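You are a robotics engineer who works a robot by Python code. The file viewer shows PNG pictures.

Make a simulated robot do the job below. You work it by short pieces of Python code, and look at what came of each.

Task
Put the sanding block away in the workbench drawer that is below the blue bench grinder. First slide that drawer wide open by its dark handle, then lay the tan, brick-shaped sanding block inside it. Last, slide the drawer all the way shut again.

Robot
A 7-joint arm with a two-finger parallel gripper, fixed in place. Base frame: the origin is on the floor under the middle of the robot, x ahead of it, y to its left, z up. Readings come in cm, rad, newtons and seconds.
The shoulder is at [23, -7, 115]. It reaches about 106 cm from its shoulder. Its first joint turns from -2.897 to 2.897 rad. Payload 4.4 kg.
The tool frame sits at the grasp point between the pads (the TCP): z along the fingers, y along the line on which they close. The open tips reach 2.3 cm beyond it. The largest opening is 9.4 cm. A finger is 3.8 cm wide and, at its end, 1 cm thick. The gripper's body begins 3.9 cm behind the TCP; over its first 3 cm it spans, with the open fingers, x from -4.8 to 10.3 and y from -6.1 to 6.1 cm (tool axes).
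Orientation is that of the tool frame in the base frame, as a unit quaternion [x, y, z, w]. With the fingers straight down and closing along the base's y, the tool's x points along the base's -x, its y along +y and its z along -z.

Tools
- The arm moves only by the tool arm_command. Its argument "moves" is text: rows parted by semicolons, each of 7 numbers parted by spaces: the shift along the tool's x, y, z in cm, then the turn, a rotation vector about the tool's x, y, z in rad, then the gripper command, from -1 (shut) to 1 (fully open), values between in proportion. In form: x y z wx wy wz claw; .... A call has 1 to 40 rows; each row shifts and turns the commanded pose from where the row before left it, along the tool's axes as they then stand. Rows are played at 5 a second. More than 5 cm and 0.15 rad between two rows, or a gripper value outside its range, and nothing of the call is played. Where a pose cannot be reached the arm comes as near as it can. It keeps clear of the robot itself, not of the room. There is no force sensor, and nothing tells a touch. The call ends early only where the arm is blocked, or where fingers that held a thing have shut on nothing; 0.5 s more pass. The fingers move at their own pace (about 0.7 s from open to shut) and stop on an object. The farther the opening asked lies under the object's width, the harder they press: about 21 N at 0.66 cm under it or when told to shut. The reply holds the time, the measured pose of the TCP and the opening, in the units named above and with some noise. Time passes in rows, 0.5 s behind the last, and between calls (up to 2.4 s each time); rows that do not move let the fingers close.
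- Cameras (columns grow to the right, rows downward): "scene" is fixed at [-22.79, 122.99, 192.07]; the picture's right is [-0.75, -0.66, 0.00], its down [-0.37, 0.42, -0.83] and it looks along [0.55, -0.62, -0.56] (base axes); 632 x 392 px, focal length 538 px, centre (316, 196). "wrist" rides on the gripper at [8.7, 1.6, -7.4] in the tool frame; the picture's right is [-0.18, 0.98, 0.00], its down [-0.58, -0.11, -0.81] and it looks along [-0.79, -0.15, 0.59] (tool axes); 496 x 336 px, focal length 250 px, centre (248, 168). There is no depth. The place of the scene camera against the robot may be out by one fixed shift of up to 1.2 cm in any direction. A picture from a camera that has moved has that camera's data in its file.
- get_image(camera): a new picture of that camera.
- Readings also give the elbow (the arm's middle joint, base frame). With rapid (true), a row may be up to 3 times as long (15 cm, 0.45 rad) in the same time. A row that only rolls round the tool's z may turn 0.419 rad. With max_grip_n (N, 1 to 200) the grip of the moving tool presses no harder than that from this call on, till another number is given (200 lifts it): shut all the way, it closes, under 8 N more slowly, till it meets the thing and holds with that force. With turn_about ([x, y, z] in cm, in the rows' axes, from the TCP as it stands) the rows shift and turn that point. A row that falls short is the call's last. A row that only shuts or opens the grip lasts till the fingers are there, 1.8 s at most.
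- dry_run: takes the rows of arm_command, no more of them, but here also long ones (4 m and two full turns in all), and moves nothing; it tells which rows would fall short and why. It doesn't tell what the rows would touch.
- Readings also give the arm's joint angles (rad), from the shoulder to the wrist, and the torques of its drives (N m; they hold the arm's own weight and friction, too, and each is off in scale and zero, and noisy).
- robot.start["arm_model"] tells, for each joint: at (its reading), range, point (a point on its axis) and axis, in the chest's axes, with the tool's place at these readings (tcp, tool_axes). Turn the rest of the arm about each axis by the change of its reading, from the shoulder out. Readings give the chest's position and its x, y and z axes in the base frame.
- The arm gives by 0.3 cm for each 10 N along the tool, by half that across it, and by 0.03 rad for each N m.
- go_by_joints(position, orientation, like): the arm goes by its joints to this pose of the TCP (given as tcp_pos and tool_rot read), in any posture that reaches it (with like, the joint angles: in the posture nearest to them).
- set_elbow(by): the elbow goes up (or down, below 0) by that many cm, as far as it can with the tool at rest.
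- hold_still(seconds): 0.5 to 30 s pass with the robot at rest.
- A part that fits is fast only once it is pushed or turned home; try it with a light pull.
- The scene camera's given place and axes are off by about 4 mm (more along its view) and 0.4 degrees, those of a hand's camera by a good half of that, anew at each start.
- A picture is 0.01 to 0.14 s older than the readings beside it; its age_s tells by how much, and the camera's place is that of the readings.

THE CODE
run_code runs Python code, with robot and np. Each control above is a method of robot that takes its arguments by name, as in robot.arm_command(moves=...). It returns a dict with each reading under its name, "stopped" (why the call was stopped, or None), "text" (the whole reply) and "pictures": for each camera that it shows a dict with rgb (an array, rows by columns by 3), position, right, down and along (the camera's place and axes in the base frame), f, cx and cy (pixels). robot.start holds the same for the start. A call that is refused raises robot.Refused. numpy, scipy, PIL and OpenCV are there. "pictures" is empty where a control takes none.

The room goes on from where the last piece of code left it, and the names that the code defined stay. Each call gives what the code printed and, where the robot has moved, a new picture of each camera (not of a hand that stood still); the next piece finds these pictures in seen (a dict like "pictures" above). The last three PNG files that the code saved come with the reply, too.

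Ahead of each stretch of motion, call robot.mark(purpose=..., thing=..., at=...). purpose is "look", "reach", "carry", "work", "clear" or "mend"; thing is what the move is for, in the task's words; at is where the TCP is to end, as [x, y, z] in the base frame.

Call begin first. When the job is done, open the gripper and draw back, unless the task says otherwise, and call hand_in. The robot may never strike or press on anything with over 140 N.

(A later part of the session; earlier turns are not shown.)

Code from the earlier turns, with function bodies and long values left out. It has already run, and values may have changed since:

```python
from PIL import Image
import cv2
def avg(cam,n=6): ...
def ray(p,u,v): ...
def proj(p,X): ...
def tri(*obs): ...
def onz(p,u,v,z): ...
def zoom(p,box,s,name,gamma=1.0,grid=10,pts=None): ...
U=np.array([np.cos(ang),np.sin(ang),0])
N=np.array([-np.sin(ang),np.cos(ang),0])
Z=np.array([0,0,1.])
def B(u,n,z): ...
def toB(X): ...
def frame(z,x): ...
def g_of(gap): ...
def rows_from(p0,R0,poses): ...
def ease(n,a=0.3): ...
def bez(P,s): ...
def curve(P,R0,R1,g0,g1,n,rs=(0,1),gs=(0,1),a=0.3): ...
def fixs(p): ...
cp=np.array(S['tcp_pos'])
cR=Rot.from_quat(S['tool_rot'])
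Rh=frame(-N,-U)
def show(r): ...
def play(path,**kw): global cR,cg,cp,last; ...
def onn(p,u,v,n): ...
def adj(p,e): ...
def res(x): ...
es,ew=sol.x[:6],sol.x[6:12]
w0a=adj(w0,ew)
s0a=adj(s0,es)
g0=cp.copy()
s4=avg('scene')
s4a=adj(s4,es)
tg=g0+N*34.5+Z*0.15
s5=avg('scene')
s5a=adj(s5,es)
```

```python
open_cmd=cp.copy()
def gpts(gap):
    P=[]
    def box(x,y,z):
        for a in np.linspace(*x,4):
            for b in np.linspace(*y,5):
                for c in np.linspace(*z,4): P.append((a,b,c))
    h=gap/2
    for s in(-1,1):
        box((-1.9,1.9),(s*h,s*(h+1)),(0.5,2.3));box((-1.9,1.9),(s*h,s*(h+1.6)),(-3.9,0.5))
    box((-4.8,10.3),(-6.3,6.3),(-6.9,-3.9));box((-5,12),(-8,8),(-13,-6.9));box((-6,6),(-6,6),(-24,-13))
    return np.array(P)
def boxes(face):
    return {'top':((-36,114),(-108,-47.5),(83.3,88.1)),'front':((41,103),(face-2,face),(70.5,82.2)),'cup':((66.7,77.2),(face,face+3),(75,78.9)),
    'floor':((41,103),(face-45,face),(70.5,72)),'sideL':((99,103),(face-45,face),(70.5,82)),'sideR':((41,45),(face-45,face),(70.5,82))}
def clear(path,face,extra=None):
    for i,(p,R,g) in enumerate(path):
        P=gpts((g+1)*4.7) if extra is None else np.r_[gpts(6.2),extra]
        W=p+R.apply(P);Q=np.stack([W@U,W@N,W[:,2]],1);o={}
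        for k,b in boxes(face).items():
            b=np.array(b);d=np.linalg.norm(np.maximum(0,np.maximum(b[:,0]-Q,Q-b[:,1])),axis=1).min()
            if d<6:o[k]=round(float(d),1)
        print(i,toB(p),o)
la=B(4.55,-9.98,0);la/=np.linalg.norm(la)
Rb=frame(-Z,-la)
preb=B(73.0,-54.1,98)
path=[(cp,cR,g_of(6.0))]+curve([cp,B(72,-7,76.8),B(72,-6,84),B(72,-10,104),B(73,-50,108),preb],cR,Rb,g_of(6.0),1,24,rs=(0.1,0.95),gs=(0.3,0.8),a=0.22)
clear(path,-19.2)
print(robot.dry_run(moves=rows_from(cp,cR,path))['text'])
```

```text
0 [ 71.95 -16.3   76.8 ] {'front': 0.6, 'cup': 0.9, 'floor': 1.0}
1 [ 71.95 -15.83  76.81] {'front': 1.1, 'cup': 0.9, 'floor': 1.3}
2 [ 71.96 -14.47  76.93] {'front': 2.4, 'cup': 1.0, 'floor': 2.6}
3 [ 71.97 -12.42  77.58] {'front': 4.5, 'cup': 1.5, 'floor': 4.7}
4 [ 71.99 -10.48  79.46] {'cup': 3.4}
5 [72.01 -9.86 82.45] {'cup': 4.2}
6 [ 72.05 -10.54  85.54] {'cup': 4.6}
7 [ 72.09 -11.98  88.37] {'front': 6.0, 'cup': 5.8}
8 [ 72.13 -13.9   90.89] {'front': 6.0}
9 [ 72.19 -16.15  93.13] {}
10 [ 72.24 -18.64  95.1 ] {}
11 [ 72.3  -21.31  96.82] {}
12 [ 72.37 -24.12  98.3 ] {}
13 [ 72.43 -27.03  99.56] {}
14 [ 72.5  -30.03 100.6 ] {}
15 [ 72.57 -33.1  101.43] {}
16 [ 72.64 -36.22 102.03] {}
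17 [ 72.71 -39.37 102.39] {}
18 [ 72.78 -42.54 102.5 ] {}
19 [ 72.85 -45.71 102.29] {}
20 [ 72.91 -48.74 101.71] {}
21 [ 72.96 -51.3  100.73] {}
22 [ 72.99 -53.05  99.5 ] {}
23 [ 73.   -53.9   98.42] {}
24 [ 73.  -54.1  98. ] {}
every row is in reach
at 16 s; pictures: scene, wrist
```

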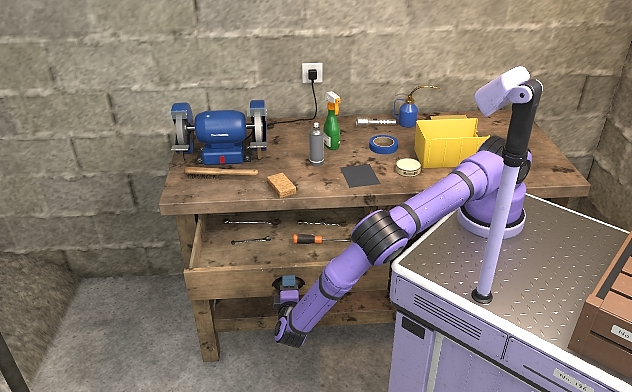

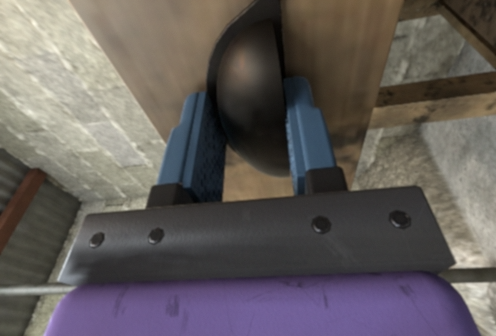

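```python
robot.mark(purpose='clear',thing='dark handle of the drawer',at=cp.round(1).tolist())
r=play(path[:1])
if r['finger_gap']>5.3:
    robot.mark(purpose='reach',thing='sanding block',at=B(73,-54.1,90.8).round(1).tolist())
    r=play(path[1:])
    w6=avg('wrist');w6a=adj(w6,ew);s6a=adj(avg('scene'),es)
    bc=[B(73.45,-47.8,90.6),B(68,-50.4,90.6),B(72.44,-60.38,90.6),B(78.12,-57.79,90.6)]
    zoom(w6a,(120,0,380,220),5,'a.png',0.9,pts=bc)
    zoom(s6a,(230,110,340,220),9,'b.png',0.8,pts=bc+[cp+cR.apply([x,y,2.3]) for x in(-1.9,1.9) for y in(-5.7,-4.7,4.7,5.7)])
```

```text
None t 16.7 B [ 71.78 -16.05  76.86] cmd [ 71.95 -16.3   76.8 ] gap 6.04 rot err [ 0.002 -0.004 -0.002]
 q [-1.431, 1.553, -0.428, 1.309, -0.843, 1.415, 1.087] tau [1.07, -25.01, -6.31, -3.35, -0.51, 0.74, 0.03] elbow [31.33, 39.0, 112.08]
None t 21.9 B [ 72.87 -54.    98.26] cmd [ 73.  -54.1  98. ] gap 9.43 rot err [ 0.002 -0.    -0.003]
 q [-0.335, 0.846, -0.049, 1.522, 0.047, 0.773, 0.62] tau [0.71, -24.6, -1.42, -7.51, -0.11, -0.12, 0.1] elbow [58.53, 5.24, 143.0]
at 22 s; pictures: scene, wrist, a.png, b.png
```

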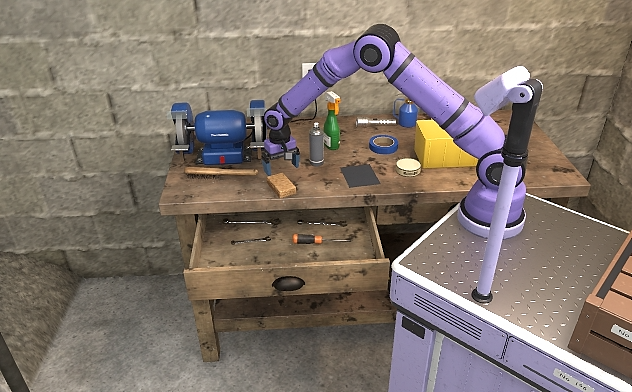

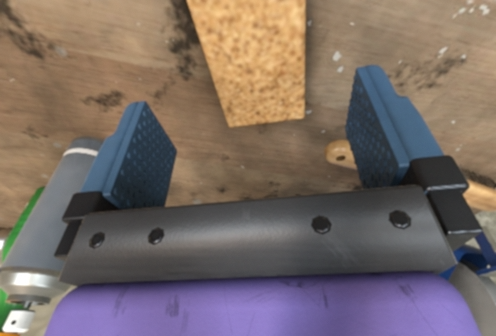

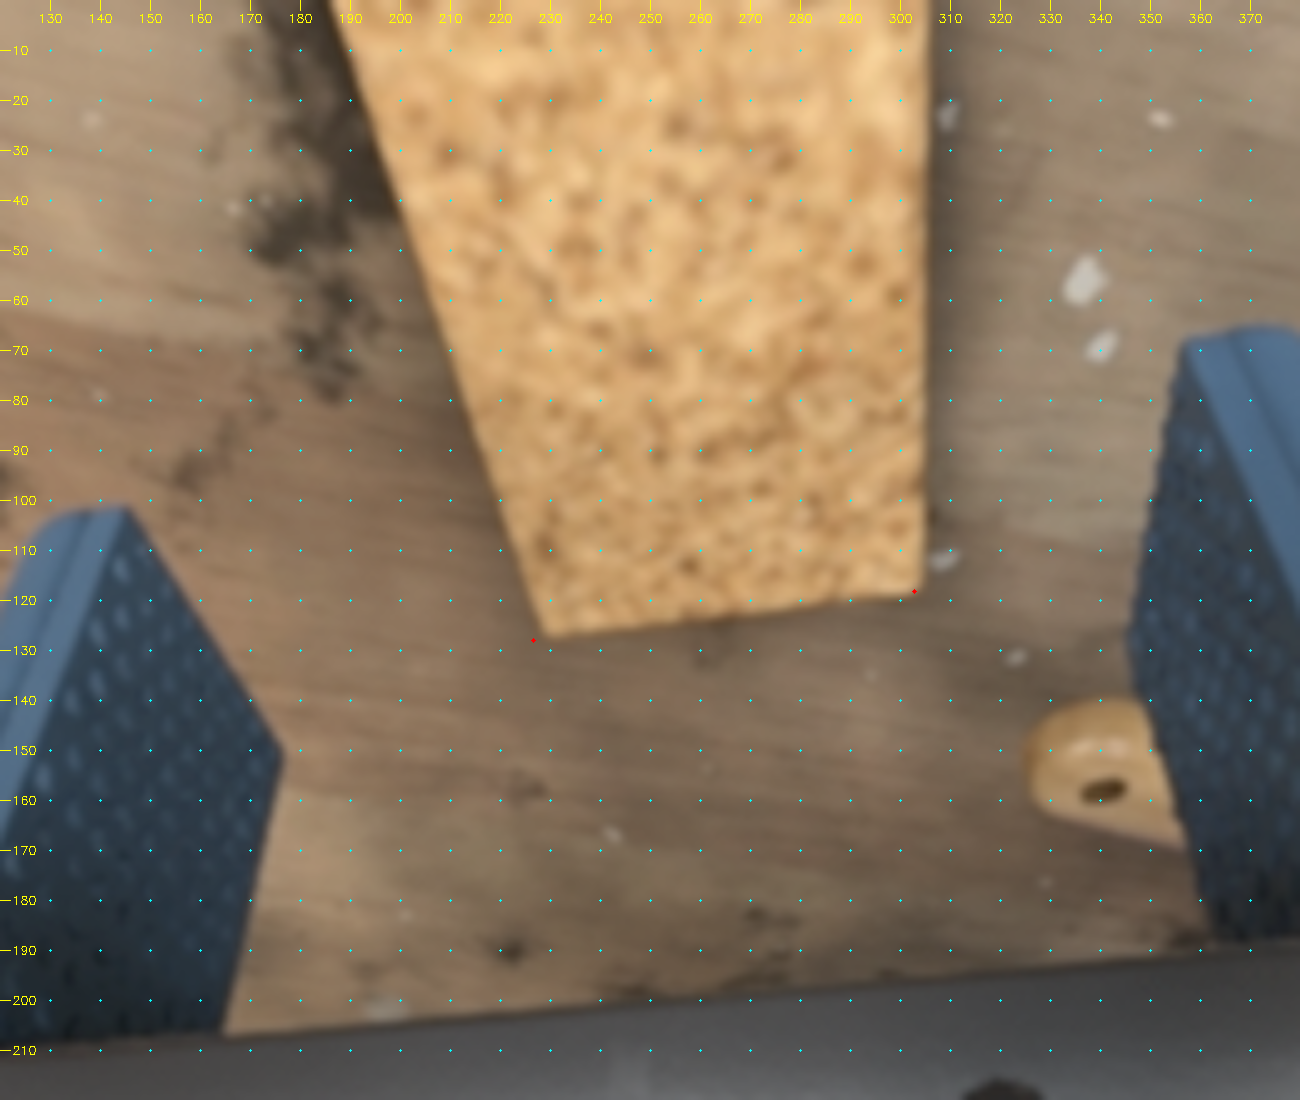

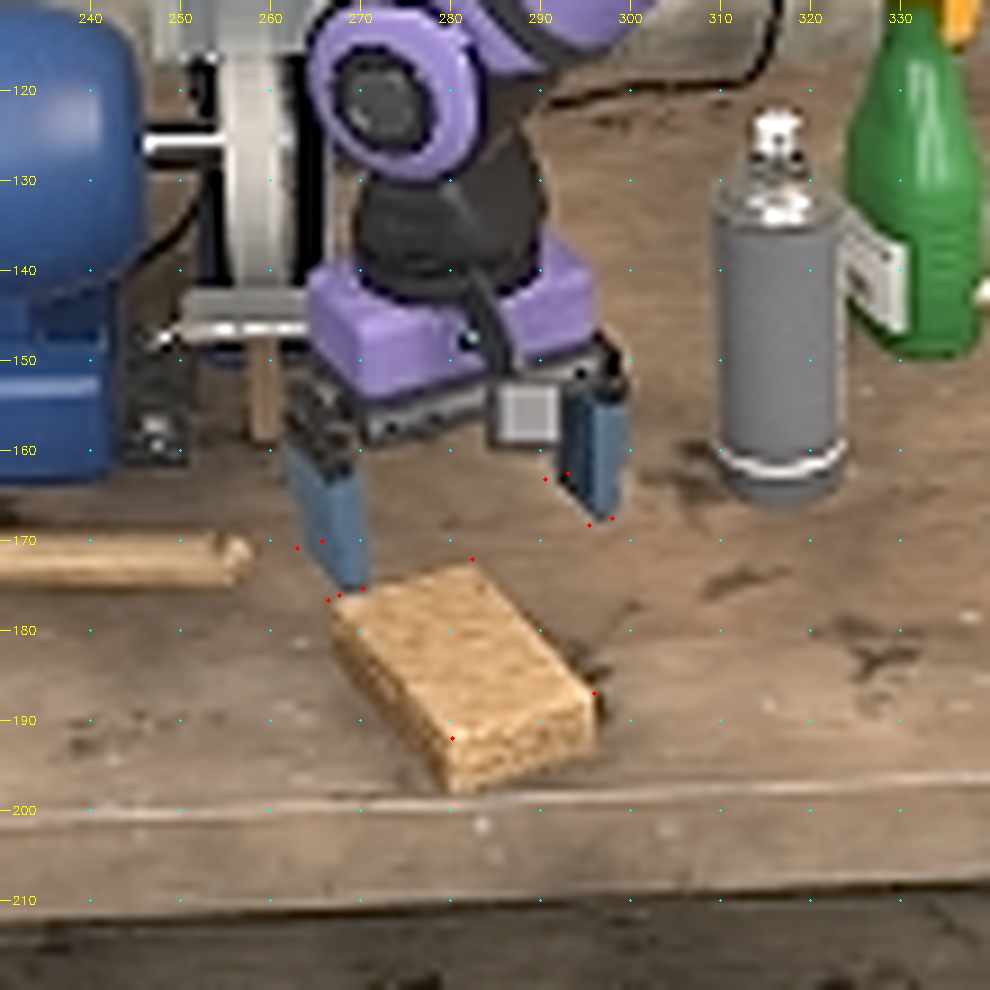

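```python
e=[onz(w6a,*q,90.6) for q in [(186,0),(228.5,127.3),(305,118.5),(306.3,0)]]
print([toB(q) for q in e]);print([cR.inv().apply(q-cp).round(2) for q in e])
X,r_=tri((w6a,309,111.8),(s0a,263.4,181.4));print(toB(X),r_)
X,r_=tri((w6a,337,56),(w0a,218.2,190.7));print(toB(X),r_)
for z in (70,71,72,73,74):
    print(z,toB(onz(s5a,233,242.6,z)-onz(s4a,235.5,220.7,z)),toB(onz(s5a,255.3,258.8,z)-onz(s4a,256.3,235.5,z)),toB(onz(s5a,313.3,254.7,z)-onz(s4a,311,231.8,z)))
zoom(s6a,(175,195,400,310),6,'a.png',0.8,grid=10)
```

```text
[array([ 68.69, -51.59,  90.6 ]), array([ 72.56, -60.24,  90.6 ]), array([ 78.29, -57.78,  90.6 ]), array([ 74.86, -50.05,  90.6 ])]
[array([ 4.07, -2.88,  7.4 ]), array([-5.41, -2.95,  7.4 ]), array([-5.54,  3.29,  7.4 ]), array([2.92, 3.37, 7.4 ])]
[ 79.45 -58.87  88.11] [array([-0.8, -1.2]), array([-0.3, -0.3])]
[ 79.28 -53.65  87.99] [array([-0.7, -0.1]), array([0.1, 0.1])]
70 [ 0.21 12.93  0.  ] [ 0.08 12.77  0.  ] [1.000e-02 1.279e+01 0.000e+00]
71 [ 0.21 12.82 -0.  ] [ 0.08 12.66 -0.  ] [ 1.000e-02  1.268e+01 -0.000e+00]
72 [ 0.21 12.72  0.  ] [ 0.08 12.56  0.  ] [1.000e-02 1.258e+01 0.000e+00]
73 [ 0.21 12.61  0.  ] [ 0.08 12.46  0.  ] [1.000e-02 1.247e+01 0.000e+00]
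74 [ 0.21 12.51  0.  ] [ 0.08 12.35 -0.  ] [ 1.000e-02  1.237e+01 -0.000e+00]
at 22 s; pictures: a.png
```

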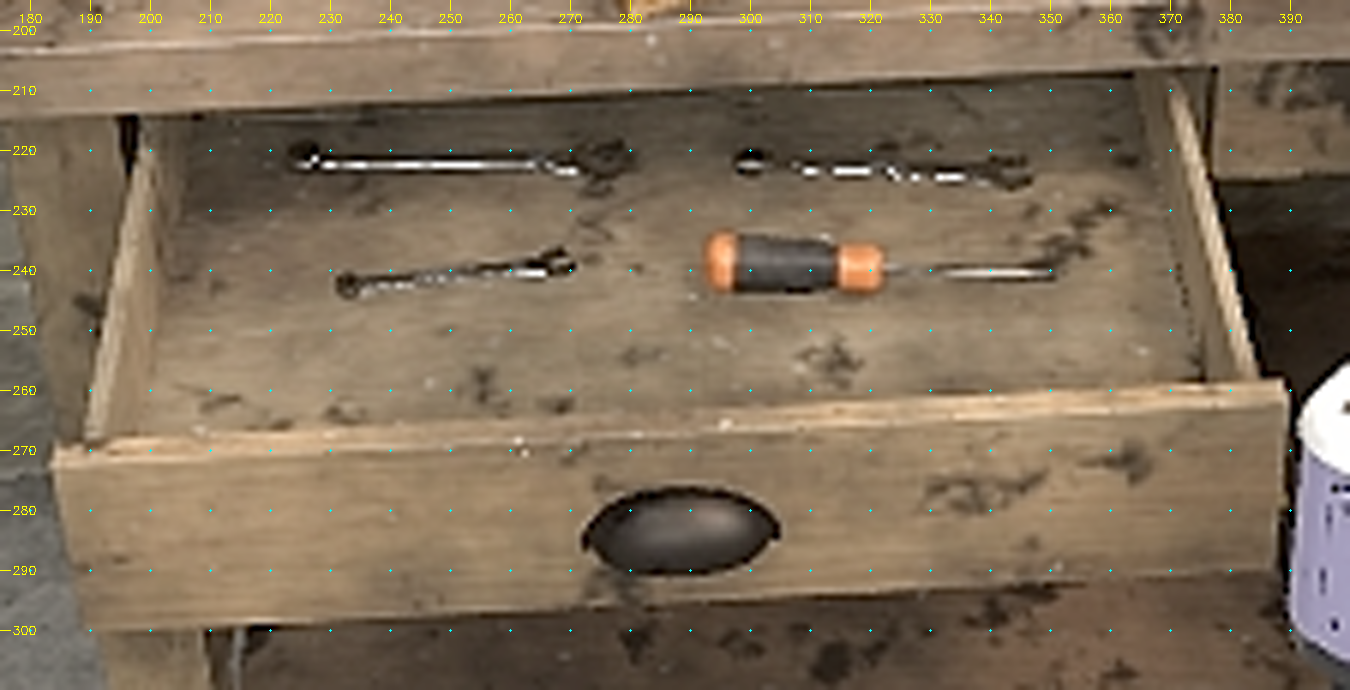

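```python
gb=B(73,-54.1,90.65)+cR.apply([0,0.25,0])
r=play(curve([cp,gb],cR,Rb,1,g_of(8.6),6,gs=(0.4,1),a=0.4)+[(gb,Rb,-1)])
w7=avg('wrist');w7a=adj(w7,ew)
print(toB(w7['position']-cR.apply([8.83,1.61,-7.31])))
```

```text
None t 24.4 B [ 72.93 -53.95  90.88] cmd [ 73.23 -54.    90.65] gap 6.14 rot err [-0.     0.    -0.003]
 q [-0.333, 0.96, -0.044, 1.504, 0.054, 0.677, 0.616] tau [0.97, -24.85, -0.92, -6.9, -0.07, -0.15, 0.02] elbow [61.38, 6.03, 138.36]
[ 73.09 -54.12  90.93]
at 24 s; pictures: scene, wrist
```

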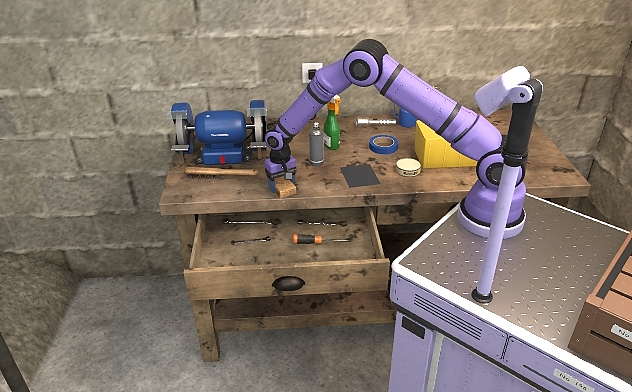

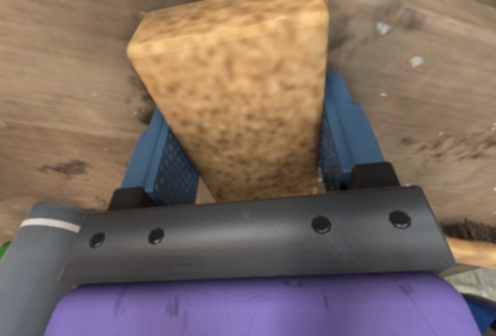

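```python
Rp=frame(-Z,-U)
prep=B(73,-32.5,81)
blk=np.array([(x,y,z) for x in np.linspace(-5.6,5.6,6) for y in np.linspace(-3.1,3.1,4) for z in(0.3,2.6)])
path=curve([cp,cp+Z*8,B(73,-42,99),B(73,-30,99),B(73,-32.5,92),prep],cR,Rp,-1,-1,17,rs=(0.1,0.75),a=0.25)
clear(path,-19.2,blk)
t=robot.dry_run(moves=rows_from(cp,cR,path))['text'];print(t)
if 'every row' in t:
    robot.mark(purpose='carry',thing='sanding block',at=B(73,-32.5,75).round(1).tolist())
    r=play(path)
    w8=avg('wrist');w8a=adj(w8,ew);s8a=adj(avg('scene'),es)
    zoom(w8a,(0,0,496,336),3,'a.png',0.7,grid=20)
    zoom(s8a,(175,165,400,310),6,'b.png',0.8,grid=10)
```

```text
0 [ 73.23 -53.98  91.15] {'top': 0.4}
1 [ 73.22 -53.69  92.54] {'top': 1.8}
2 [ 73.2  -52.57  94.37] {'top': 3.7}
3 [ 73.17 -50.48  95.91] {'top': 5.2}
4 [ 73.14 -47.96  96.89] {}
5 [ 73.11 -45.3   97.4 ] {}
6 [ 73.08 -42.6   97.54] {}
7 [ 73.05 -39.91  97.29] {}
8 [ 73.03 -37.31  96.55] {}
9 [ 73.02 -35.02  95.13] {}
10 [ 73.01 -33.41  92.97] {}
11 [ 73.   -32.64  90.39] {}
12 [ 73.   -32.41  87.69] {}
13 [ 73.   -32.42  85.08] {}
14 [ 73.   -32.48  82.92] {}
15 [ 73.  -32.5  81.5] {'front': 5.9}
16 [ 73.  -32.5  81. ] {'front': 5.7}
every row is in reach
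None t 28.2 B [ 72.81 -32.49  81.03] cmd [ 73.  -32.5  81. ] gap 6.14 rot err [ 0.003 -0.001  0.002]
 q [-0.515, 1.04, 0.134, 1.7, -0.298, 0.421, 0.07] tau [0.6, -24.56, 1.14, -4.9, 0.03, -0.13, 0.07] elbow [59.49, 14.33, 135.03]
at 28 s; pictures: scene, wrist, a.png, b.png
```

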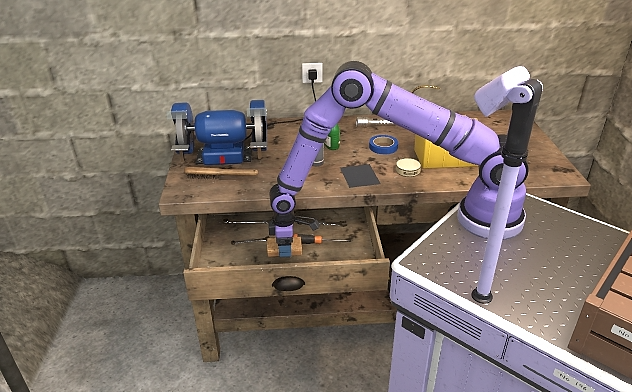

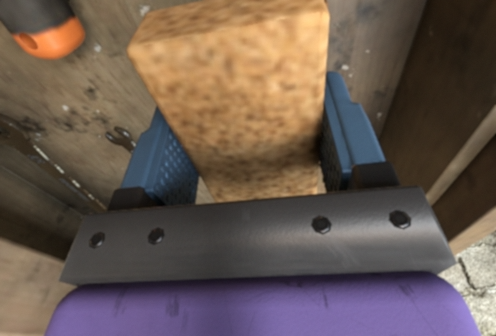

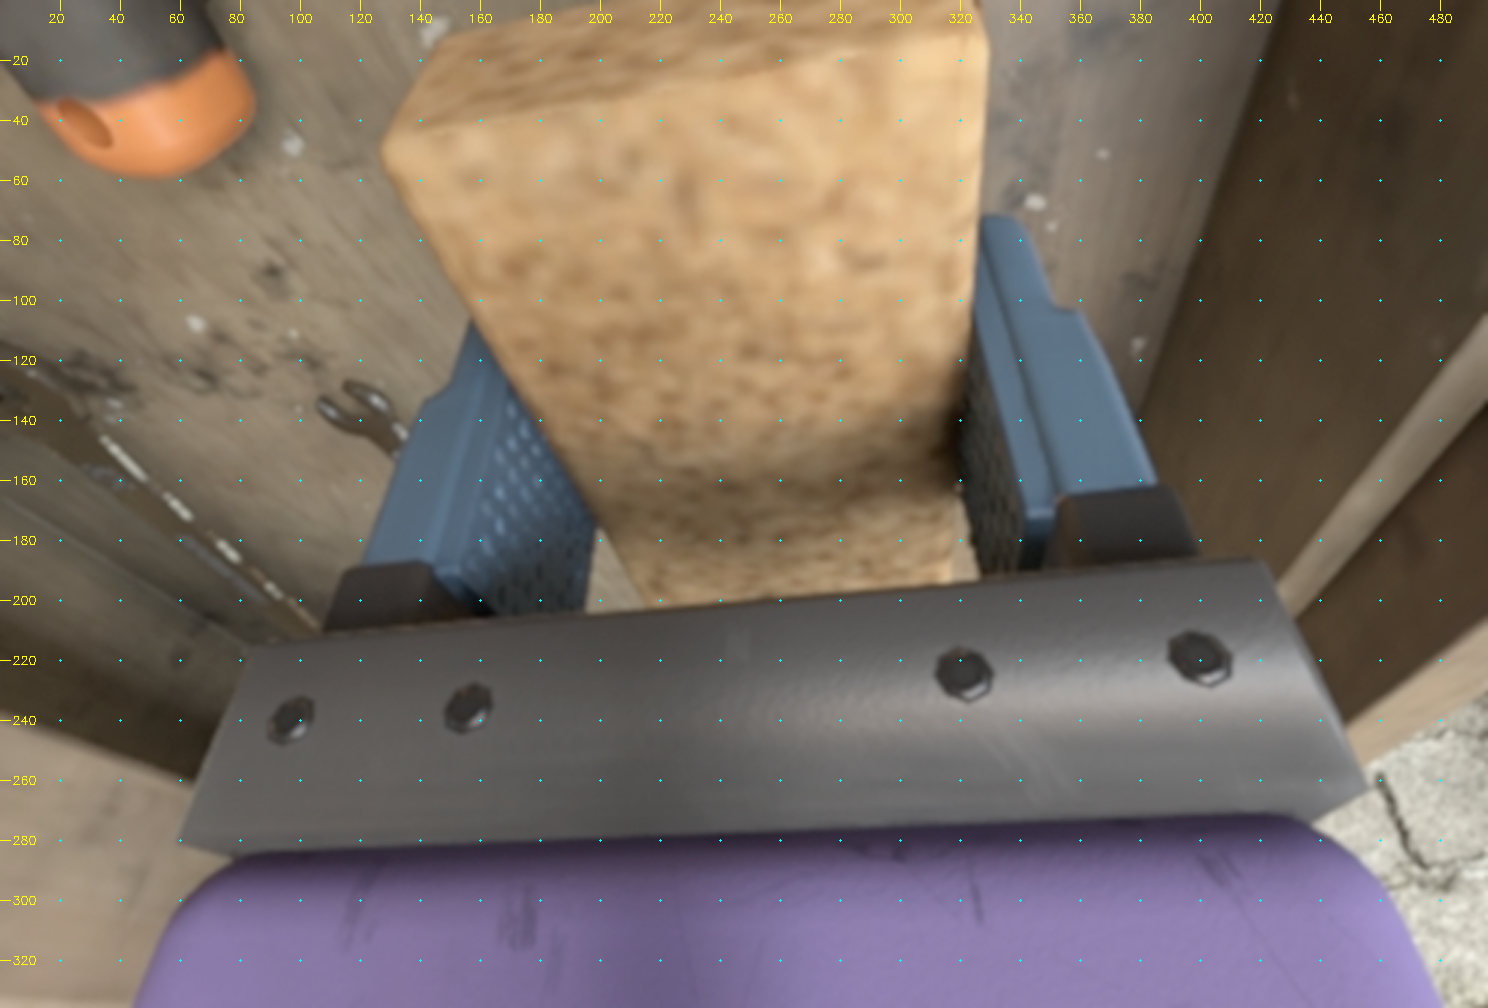

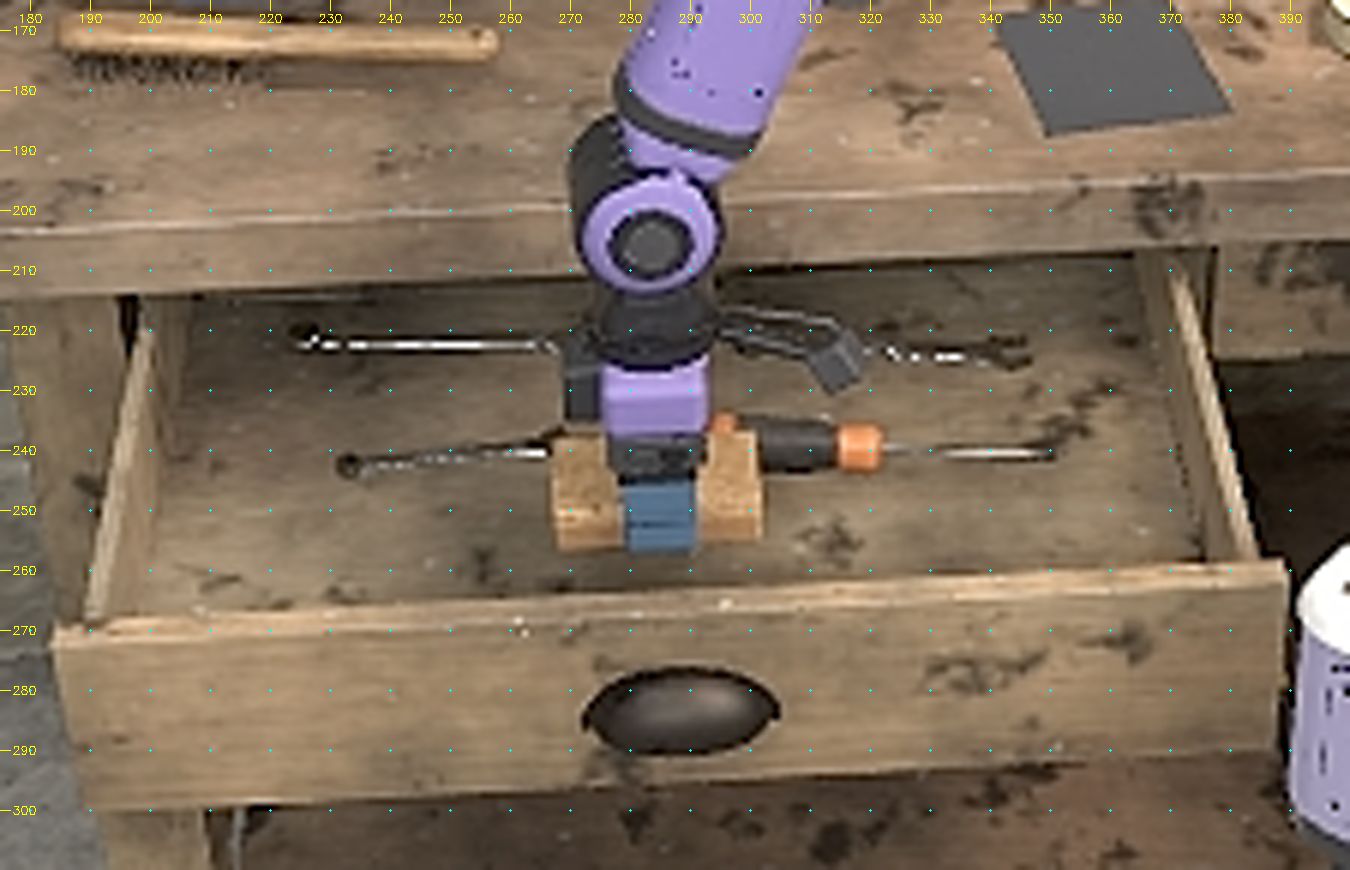

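```python
for a,b in [((97.7,48.5),(290.5,244.3)),((90.5,90.5),(281,239.7)),((144,10),(294.3,252.2)),((65.5,107.7),(278.5,235))]:
    X,r_=tri((w8a,*a),(s6a,*b));print(toB(X),r_)
for z in (71.5,72,72.5):
    print(z,toB(onz(w8a,427,0,z)),toB(onz(w8a,381,132,z)))
print(toB(onz(w8a,496,103,82)),toB(onz(w8a,496,133,82)))
```

```text
[ 70.76 -42.05  72.54] [array([ 0.5, -1.8]), array([-0.2, -0.3])]
[ 73.95 -45.3   72.02] [array([-0.,  0.]), array([ 0., -0.])]
[ 69.54 -38.31  71.94] [array([-0., -0.]), array([ 0., -0.])]
[ 74.82 -48.05  72.22] [array([ 1.6, -1.6]), array([-0.1, -0.5])]
71.5 [ 72.28 -21.84  71.5 ] [ 83.41 -21.95  71.5 ]
72 [ 72.04 -22.11  72.  ] [ 82.84 -22.22  72.  ]
72.5 [ 71.8  -22.38  72.5 ] [ 82.28 -22.48  72.5 ]
[ 70.78 -24.39  82.  ] [ 72.26 -23.62  82.  ]
at 28 s; pictures: none, as the robot has not moved
```

```python
pl=B(73,-32.5,74.65)
r=play(curve([cp,pl],cR,Rp,-1,-1,6,a=0.45))
w9=avg('wrist');w9a=adj(w9,ew)
print(toB(w9['position']-cR.apply([8.83,1.61,-7.31])))
zoom(w9a,(0,0,496,336),3,'a.png',0.7,grid=20)
```

```text
None t 29.7 B [ 72.9  -32.52  75.55] cmd [ 73.   -32.5   74.65] gap 6.15 rot err [-0.01  -0.008  0.   ]
 q [-0.513, 1.147, 0.129, 1.644, -0.305, 0.361, 0.063] tau [0.17, -17.65, 0.44, -3.59, -0.06, -0.59, 0.02] elbow [61.11, 15.53, 130.3]
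[ 73.01 -32.6   75.48]
at 30 s; pictures: scene, wrist, a.png
```

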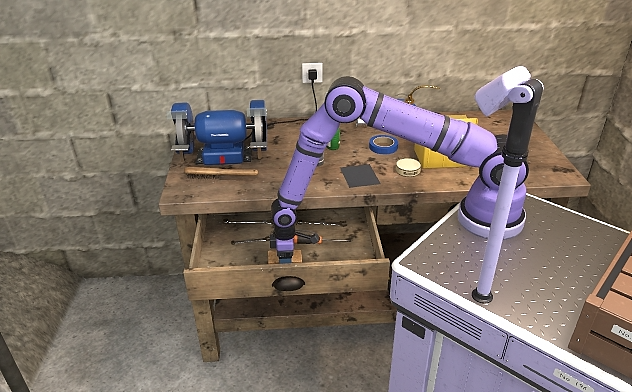

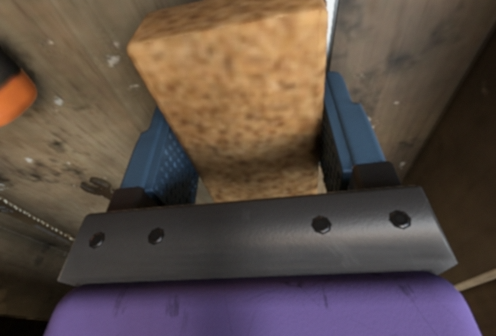

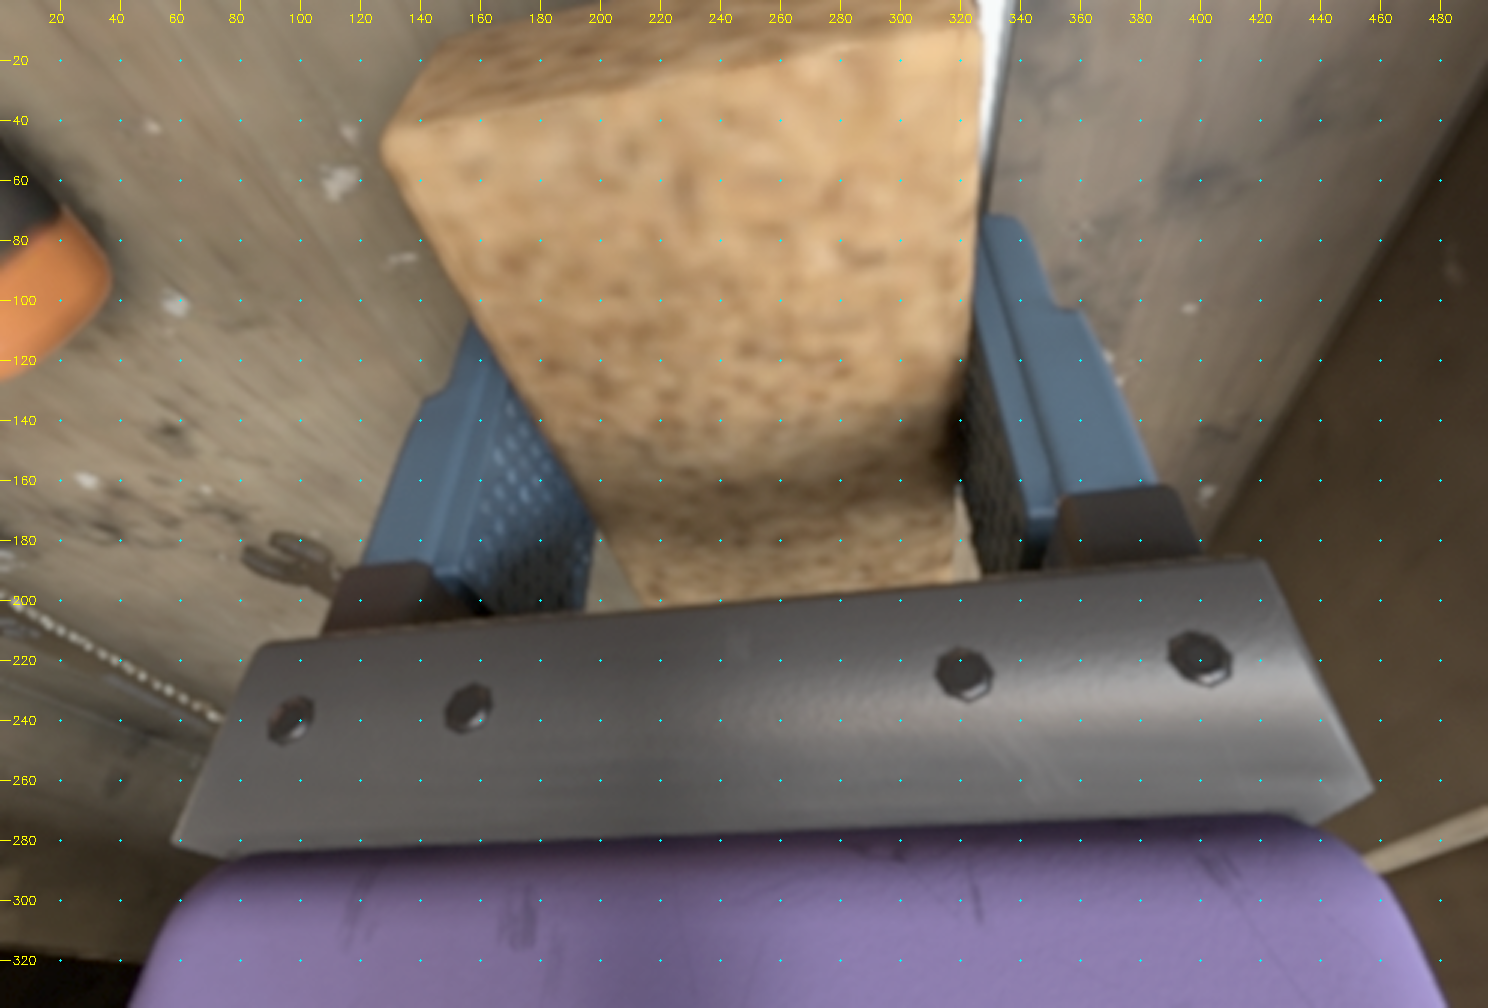

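```python
for a,b in [((97.7,48.5),(58.7,101.5)),((90.5,90.5),(57.5,144)),((144,10),(113,61)),((65.5,107.7),(29,160)),((367.5,51.2),(396.4,102.8)),((379.3,114.7),(402.3,164))]:
    X,r_=tri((w8a,*a),(w9a,*b));print(toB(X),r_)
print('strip',[toB(onz(w9a,*q,72.5)) for q in [(327,0),(338,0),(330,68)]])
print('scene sees floor up to',[toB(onz(s6a,*q,72.1)) for q in [(220,266.8),(260,265.3),(290,263.3),(330,261)]])
print('screwdriver',[toB(onz(s6a,*q,72.1)) for q in [(293,244),(310,244)]],toB(onz(w9a,37,92,73.5)),'spanner',toB(onz(s6a,268,241.5,72.1)),toB(onz(s6a,233,245,72.1)))
# top-down maps of the floor
def ortho(p,z,u=(100,44),n=(-60,-20),s=14):
    us=np.linspace(u[0],u[1],int(abs(u[1]-u[0])*s));ns=np.linspace(n[0],n[1],int(abs(n[1]-n[0])*s))
    UU,NN=np.meshgrid(us,ns);X=UU[...,None]*U+NN[...,None]*N+z*Z
    q=proj(p,X).astype(np.float32);q[(X-p['position'])@p['along']<0]=-10
    a=cv2.remap(p['rgb'],q[...,0]-.5,q[...,1]-.5,cv2.INTER_CUBIC);a=(255*(a/255.)**.7).astype(np.uint8)
    for x in range(45,100,5):
        for y in range(-55,-20,5):
            c=(int((u[0]-x)*s),int((y-n[0])*s));cv2.circle(a,c,1,(0,255,255),-1)
            if x==95: cv2.putText(a,str(y),(2,c[1]+4),0,.4,(255,255,0),1)
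        cv2.putText(a,str(x),(c[0]-8,12),0,.4,(255,255,0),1)
    return a
Image.fromarray(np.vstack([np.hstack([ortho(s6a,72.1),ortho(w8a,72.1)]),np.hstack([ortho(adj(seen['scene'],es),72.1),ortho(w9a,72.1)])])).save('a.png')
```

```text
[ 71.09 -42.59  71.94] [array([-0.4, -0.2]), array([0.5, 0.2])]
[ 73.99 -45.34  71.97] [array([0.1, 0.1]), array([-0.2, -0.1])]
[ 69.49 -38.27  72.04] [array([-0.1, -0.1]), array([0.2, 0.1])]
[ 75.11 -48.63  71.94] [array([-0.3, -0.2]), array([0.3, 0.1])]
[ 74.54 -24.87  72.06] [array([ 0.3, -0.2]), array([-0.3,  0.2])]
[ 80.58 -22.85  72.05] [array([ 0.2, -0.1]), array([-0.2,  0.1])]
strip [array([ 68.6 , -28.93,  72.5 ]), array([ 68.68, -28.54,  72.5 ]), array([ 71.42, -28.62,  72.5 ])]
scene sees floor up to [array([ 94.32, -32.51,  72.1 ]), array([ 81.13, -32.28,  72.1 ]), array([ 71.17, -32.55,  72.1 ]), array([ 57.78, -32.73,  72.1 ])]
screwdriver [array([ 69.82, -42.53,  72.1 ]), array([ 63.91, -42.1 ,  72.1 ])] [ 69.46 -41.46  73.5 ] spanner [ 78.52 -44.55  72.1 ] [ 90.66 -43.51  72.1 ]
at 30 s; pictures: a.png
```

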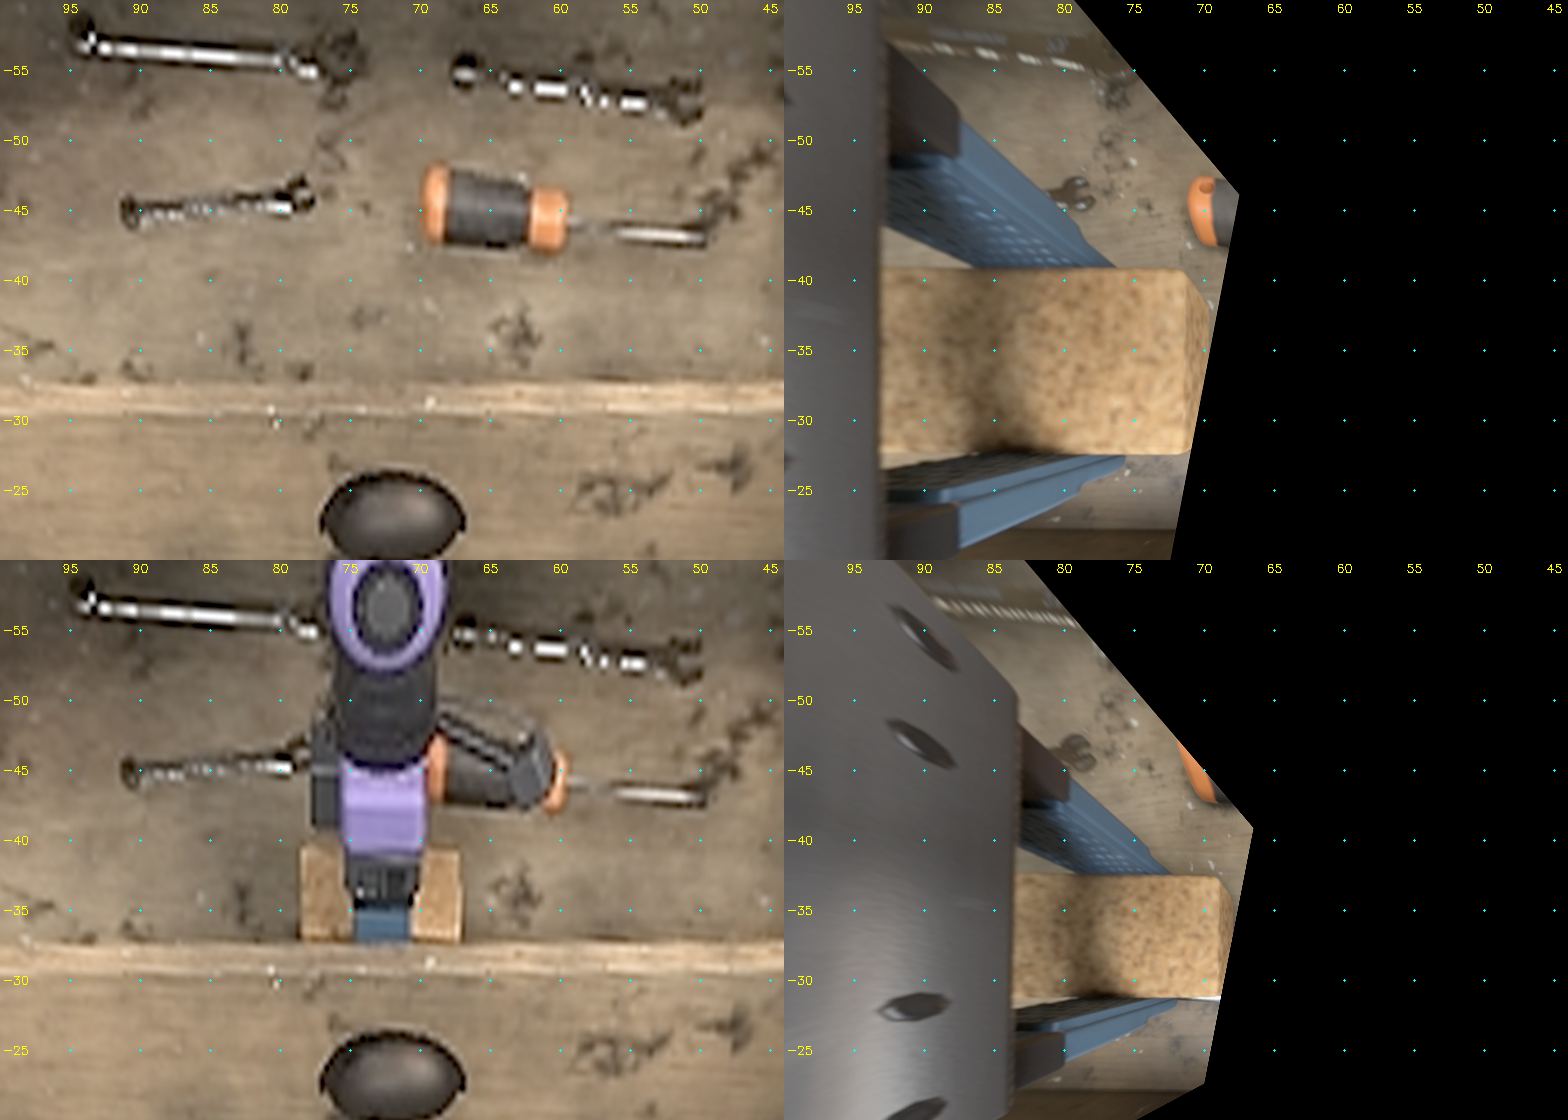

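```python
pl2=B(75,-37.2,74.75)
path=curve([cp,cp+Z*4,pl2+Z*4,pl2],cR,Rp,-1,-1,9,a=0.35)
clear(path,-19.2,blk)
robot.mark(purpose='mend',thing='sanding block',at=pl2.round(1).tolist())
r=play(path)
w10=avg('wrist');w10a=adj(w10,ew);s10a=adj(avg('scene'),es)
print(toB(w10['position']-cR.apply([8.83,1.61,-7.31])))
zoom(w10a,(0,0,496,336),3,'a.png',0.7,grid=20)
Image.fromarray(np.hstack([ortho(s10a,72.1),ortho(w10a,72.1)])).save('b.png')
```

```text
0 [ 73.   -32.51  74.97] {'front': 3.3, 'floor': 0.4}
1 [ 73.07 -32.66  75.84] {'front': 3.5, 'floor': 1.2}
2 [ 73.31 -33.23  76.91] {'front': 4.3, 'floor': 2.3}
3 [ 73.74 -34.23  77.59] {'top': 5.3, 'front': 5.5, 'floor': 3.0}
4 [ 74.24 -35.42  77.63] {'top': 4.1, 'floor': 3.0}
5 [ 74.68 -36.46  77.  ] {'top': 3.0, 'floor': 2.4}
6 [ 74.93 -37.04  75.94] {'top': 2.5, 'floor': 1.3}
7 [ 75.   -37.19  75.07] {'top': 2.3, 'floor': 0.5}
8 [ 75.   -37.2   74.75] {'top': 2.3, 'floor': 0.2}
None t 31.8 B [ 74.88 -37.16  75.07] cmd [ 75.   -37.2   74.75] gap 6.15 rot err [0.005 0.004 0.002]
 q [-0.456, 1.187, 0.134, 1.538, -0.314, 0.44, 0.003] tau [1.49, -24.87, 0.85, -4.82, -0.02, -0.17, 0.11] elbow [63.03, 13.29, 128.77]
[ 74.99 -37.12  75.12]
at 32 s; pictures: scene, wrist, a.png, b.png
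```

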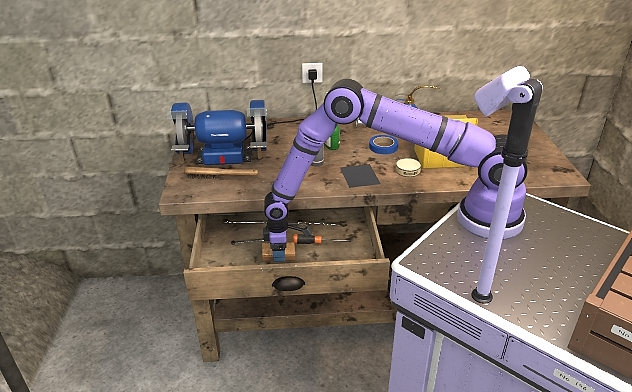

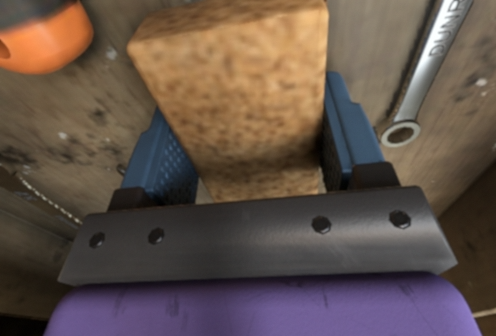

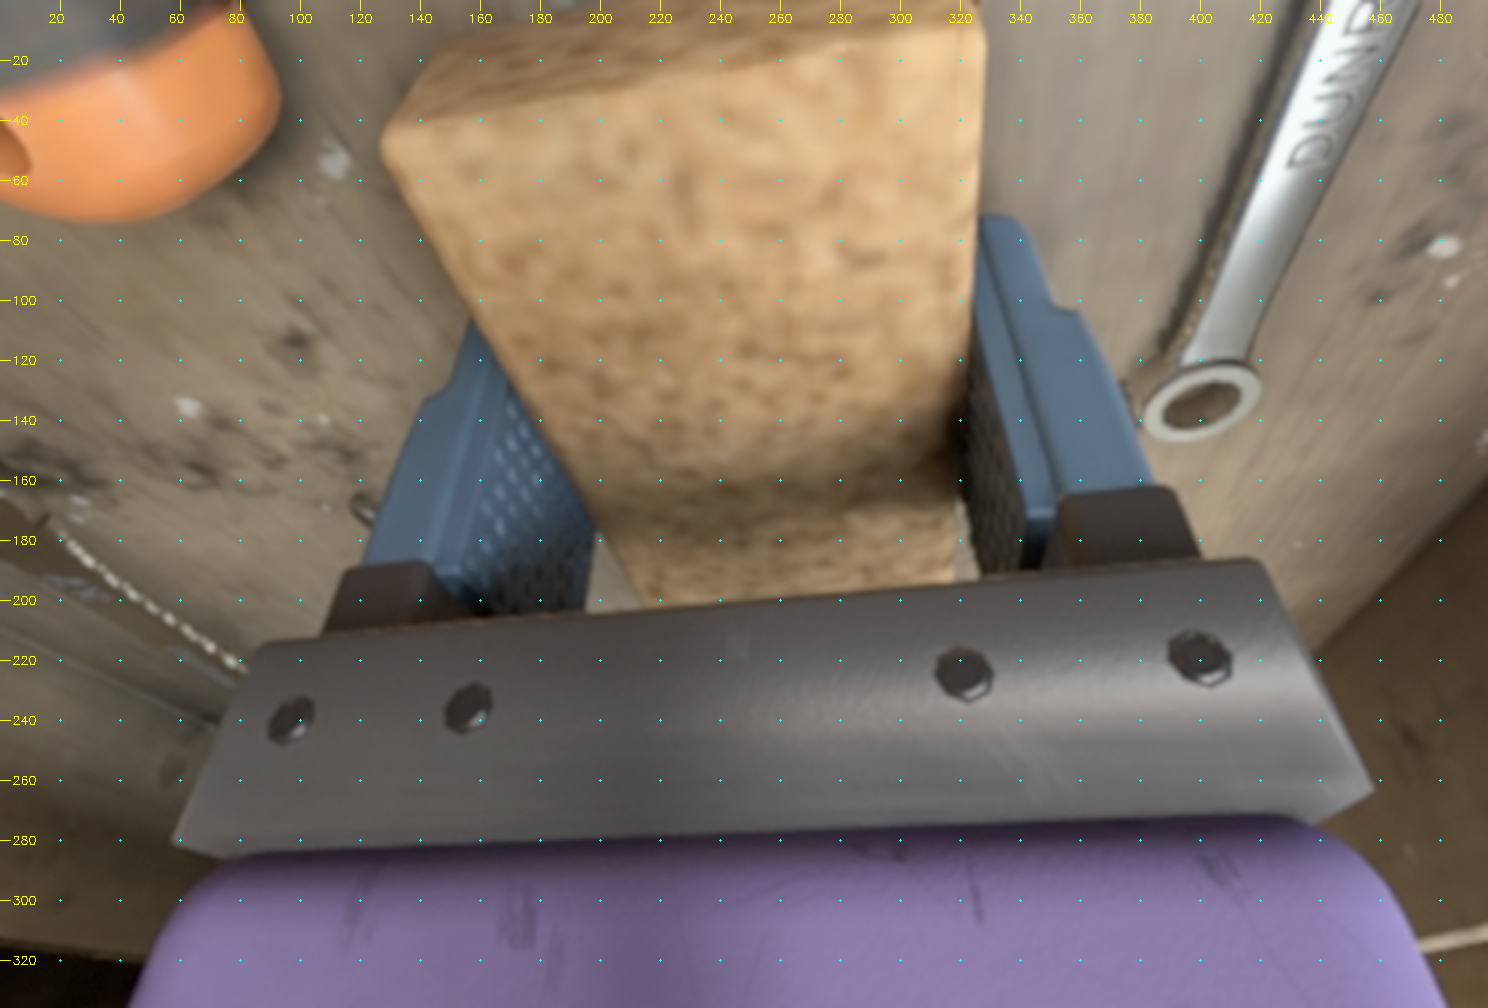

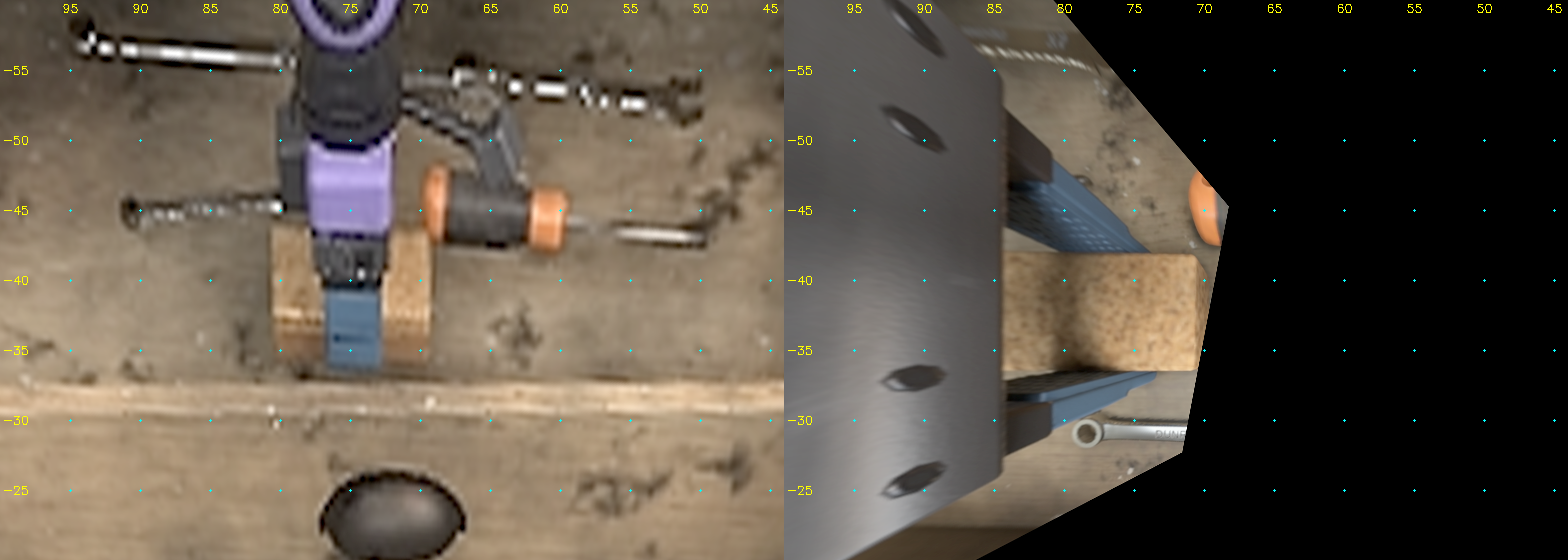

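```python
pl3=cp-Z*0.3
robot.mark(purpose='clear',thing='sanding block',at=(pl3+Z*12).round(1).tolist())
r=play([(pl3,Rp,-1),(pl3,Rp,-1),(pl3,Rp,g_of(8.0))])
hp=B(71.95,-14.8,76.7)
path=curve([cp,B(75,-37.5,90),B(74,-36,96),B(73,-14,96),B(72,-4,86),B(71.95,-7,76),B(71.95,-10,76.7),hp],cR,Rh,g_of(8.0),g_of(6.2),23,rs=(0.15,0.85),gs=(0.3,0.7),a=0.22)
clear(path,-19.3)
print(robot.dry_run(moves=rows_from(cp,cR,path))['text'])
```

```text
None t 32.7 B [ 74.92 -37.05  74.68] cmd [ 75.   -37.2   74.45] gap 8.05 rot err [-0.001  0.002  0.   ]
 q [-0.454, 1.194, 0.138, 1.534, -0.314, 0.435, 0.0] tau [1.92, -25.64, 1.66, -4.95, 0.0, -0.14, -0.03] elbow [63.13, 13.25, 128.27]
0 [ 75.   -37.21  74.87] {'top': 2.3, 'floor': 0.6}
1 [ 75.   -37.22  76.1 ] {'top': 2.3, 'floor': 1.8}
2 [ 74.98 -37.2   78.02] {'top': 2.3, 'floor': 3.7}
3 [ 74.93 -37.06  80.44] {'top': 2.4}
4 [ 74.84 -36.62  83.1 ] {'top': 3.8}
5 [ 74.7  -35.73  85.68] {}
6 [ 74.51 -34.23  87.95] {}
7 [ 74.28 -32.13  89.67] {}
8 [ 74.04 -29.63  90.76] {}
9 [ 73.8  -26.96  91.26] {'front': 5.4}
10 [ 73.56 -24.23  91.29] {'front': 4.4}
11 [ 73.33 -21.53  90.9 ] {'front': 3.8}
12 [ 73.11 -18.9   90.16] {'front': 3.2}
13 [ 72.9  -16.4   89.09] {'front': 3.6, 'cup': 5.3}
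14 [ 72.7  -14.07  87.67] {'front': 4.6, 'cup': 4.4}
15 [ 72.5  -11.99  85.91] {'front': 5.9, 'cup': 4.0}
16 [ 72.31 -10.3   83.77] {'cup': 4.4}
17 [72.14 -9.27 81.25] {'cup': 4.8}
18 [72.01 -9.5  78.61] {'cup': 4.5}
19 [ 71.96 -11.27  77.04] {'front': 5.7, 'cup': 2.9, 'floor': 5.8}
20 [ 71.95 -13.15  76.71] {'front': 3.9, 'cup': 1.2, 'floor': 3.9}
21 [ 71.95 -14.38  76.7 ] {'front': 2.6, 'cup': 0.9, 'floor': 2.7}
22 [ 71.95 -14.8   76.7 ] {'front': 2.2, 'cup': 0.9, 'floor': 2.3}
every row is in reach
at 33 s; pictures: scene, wrist
```

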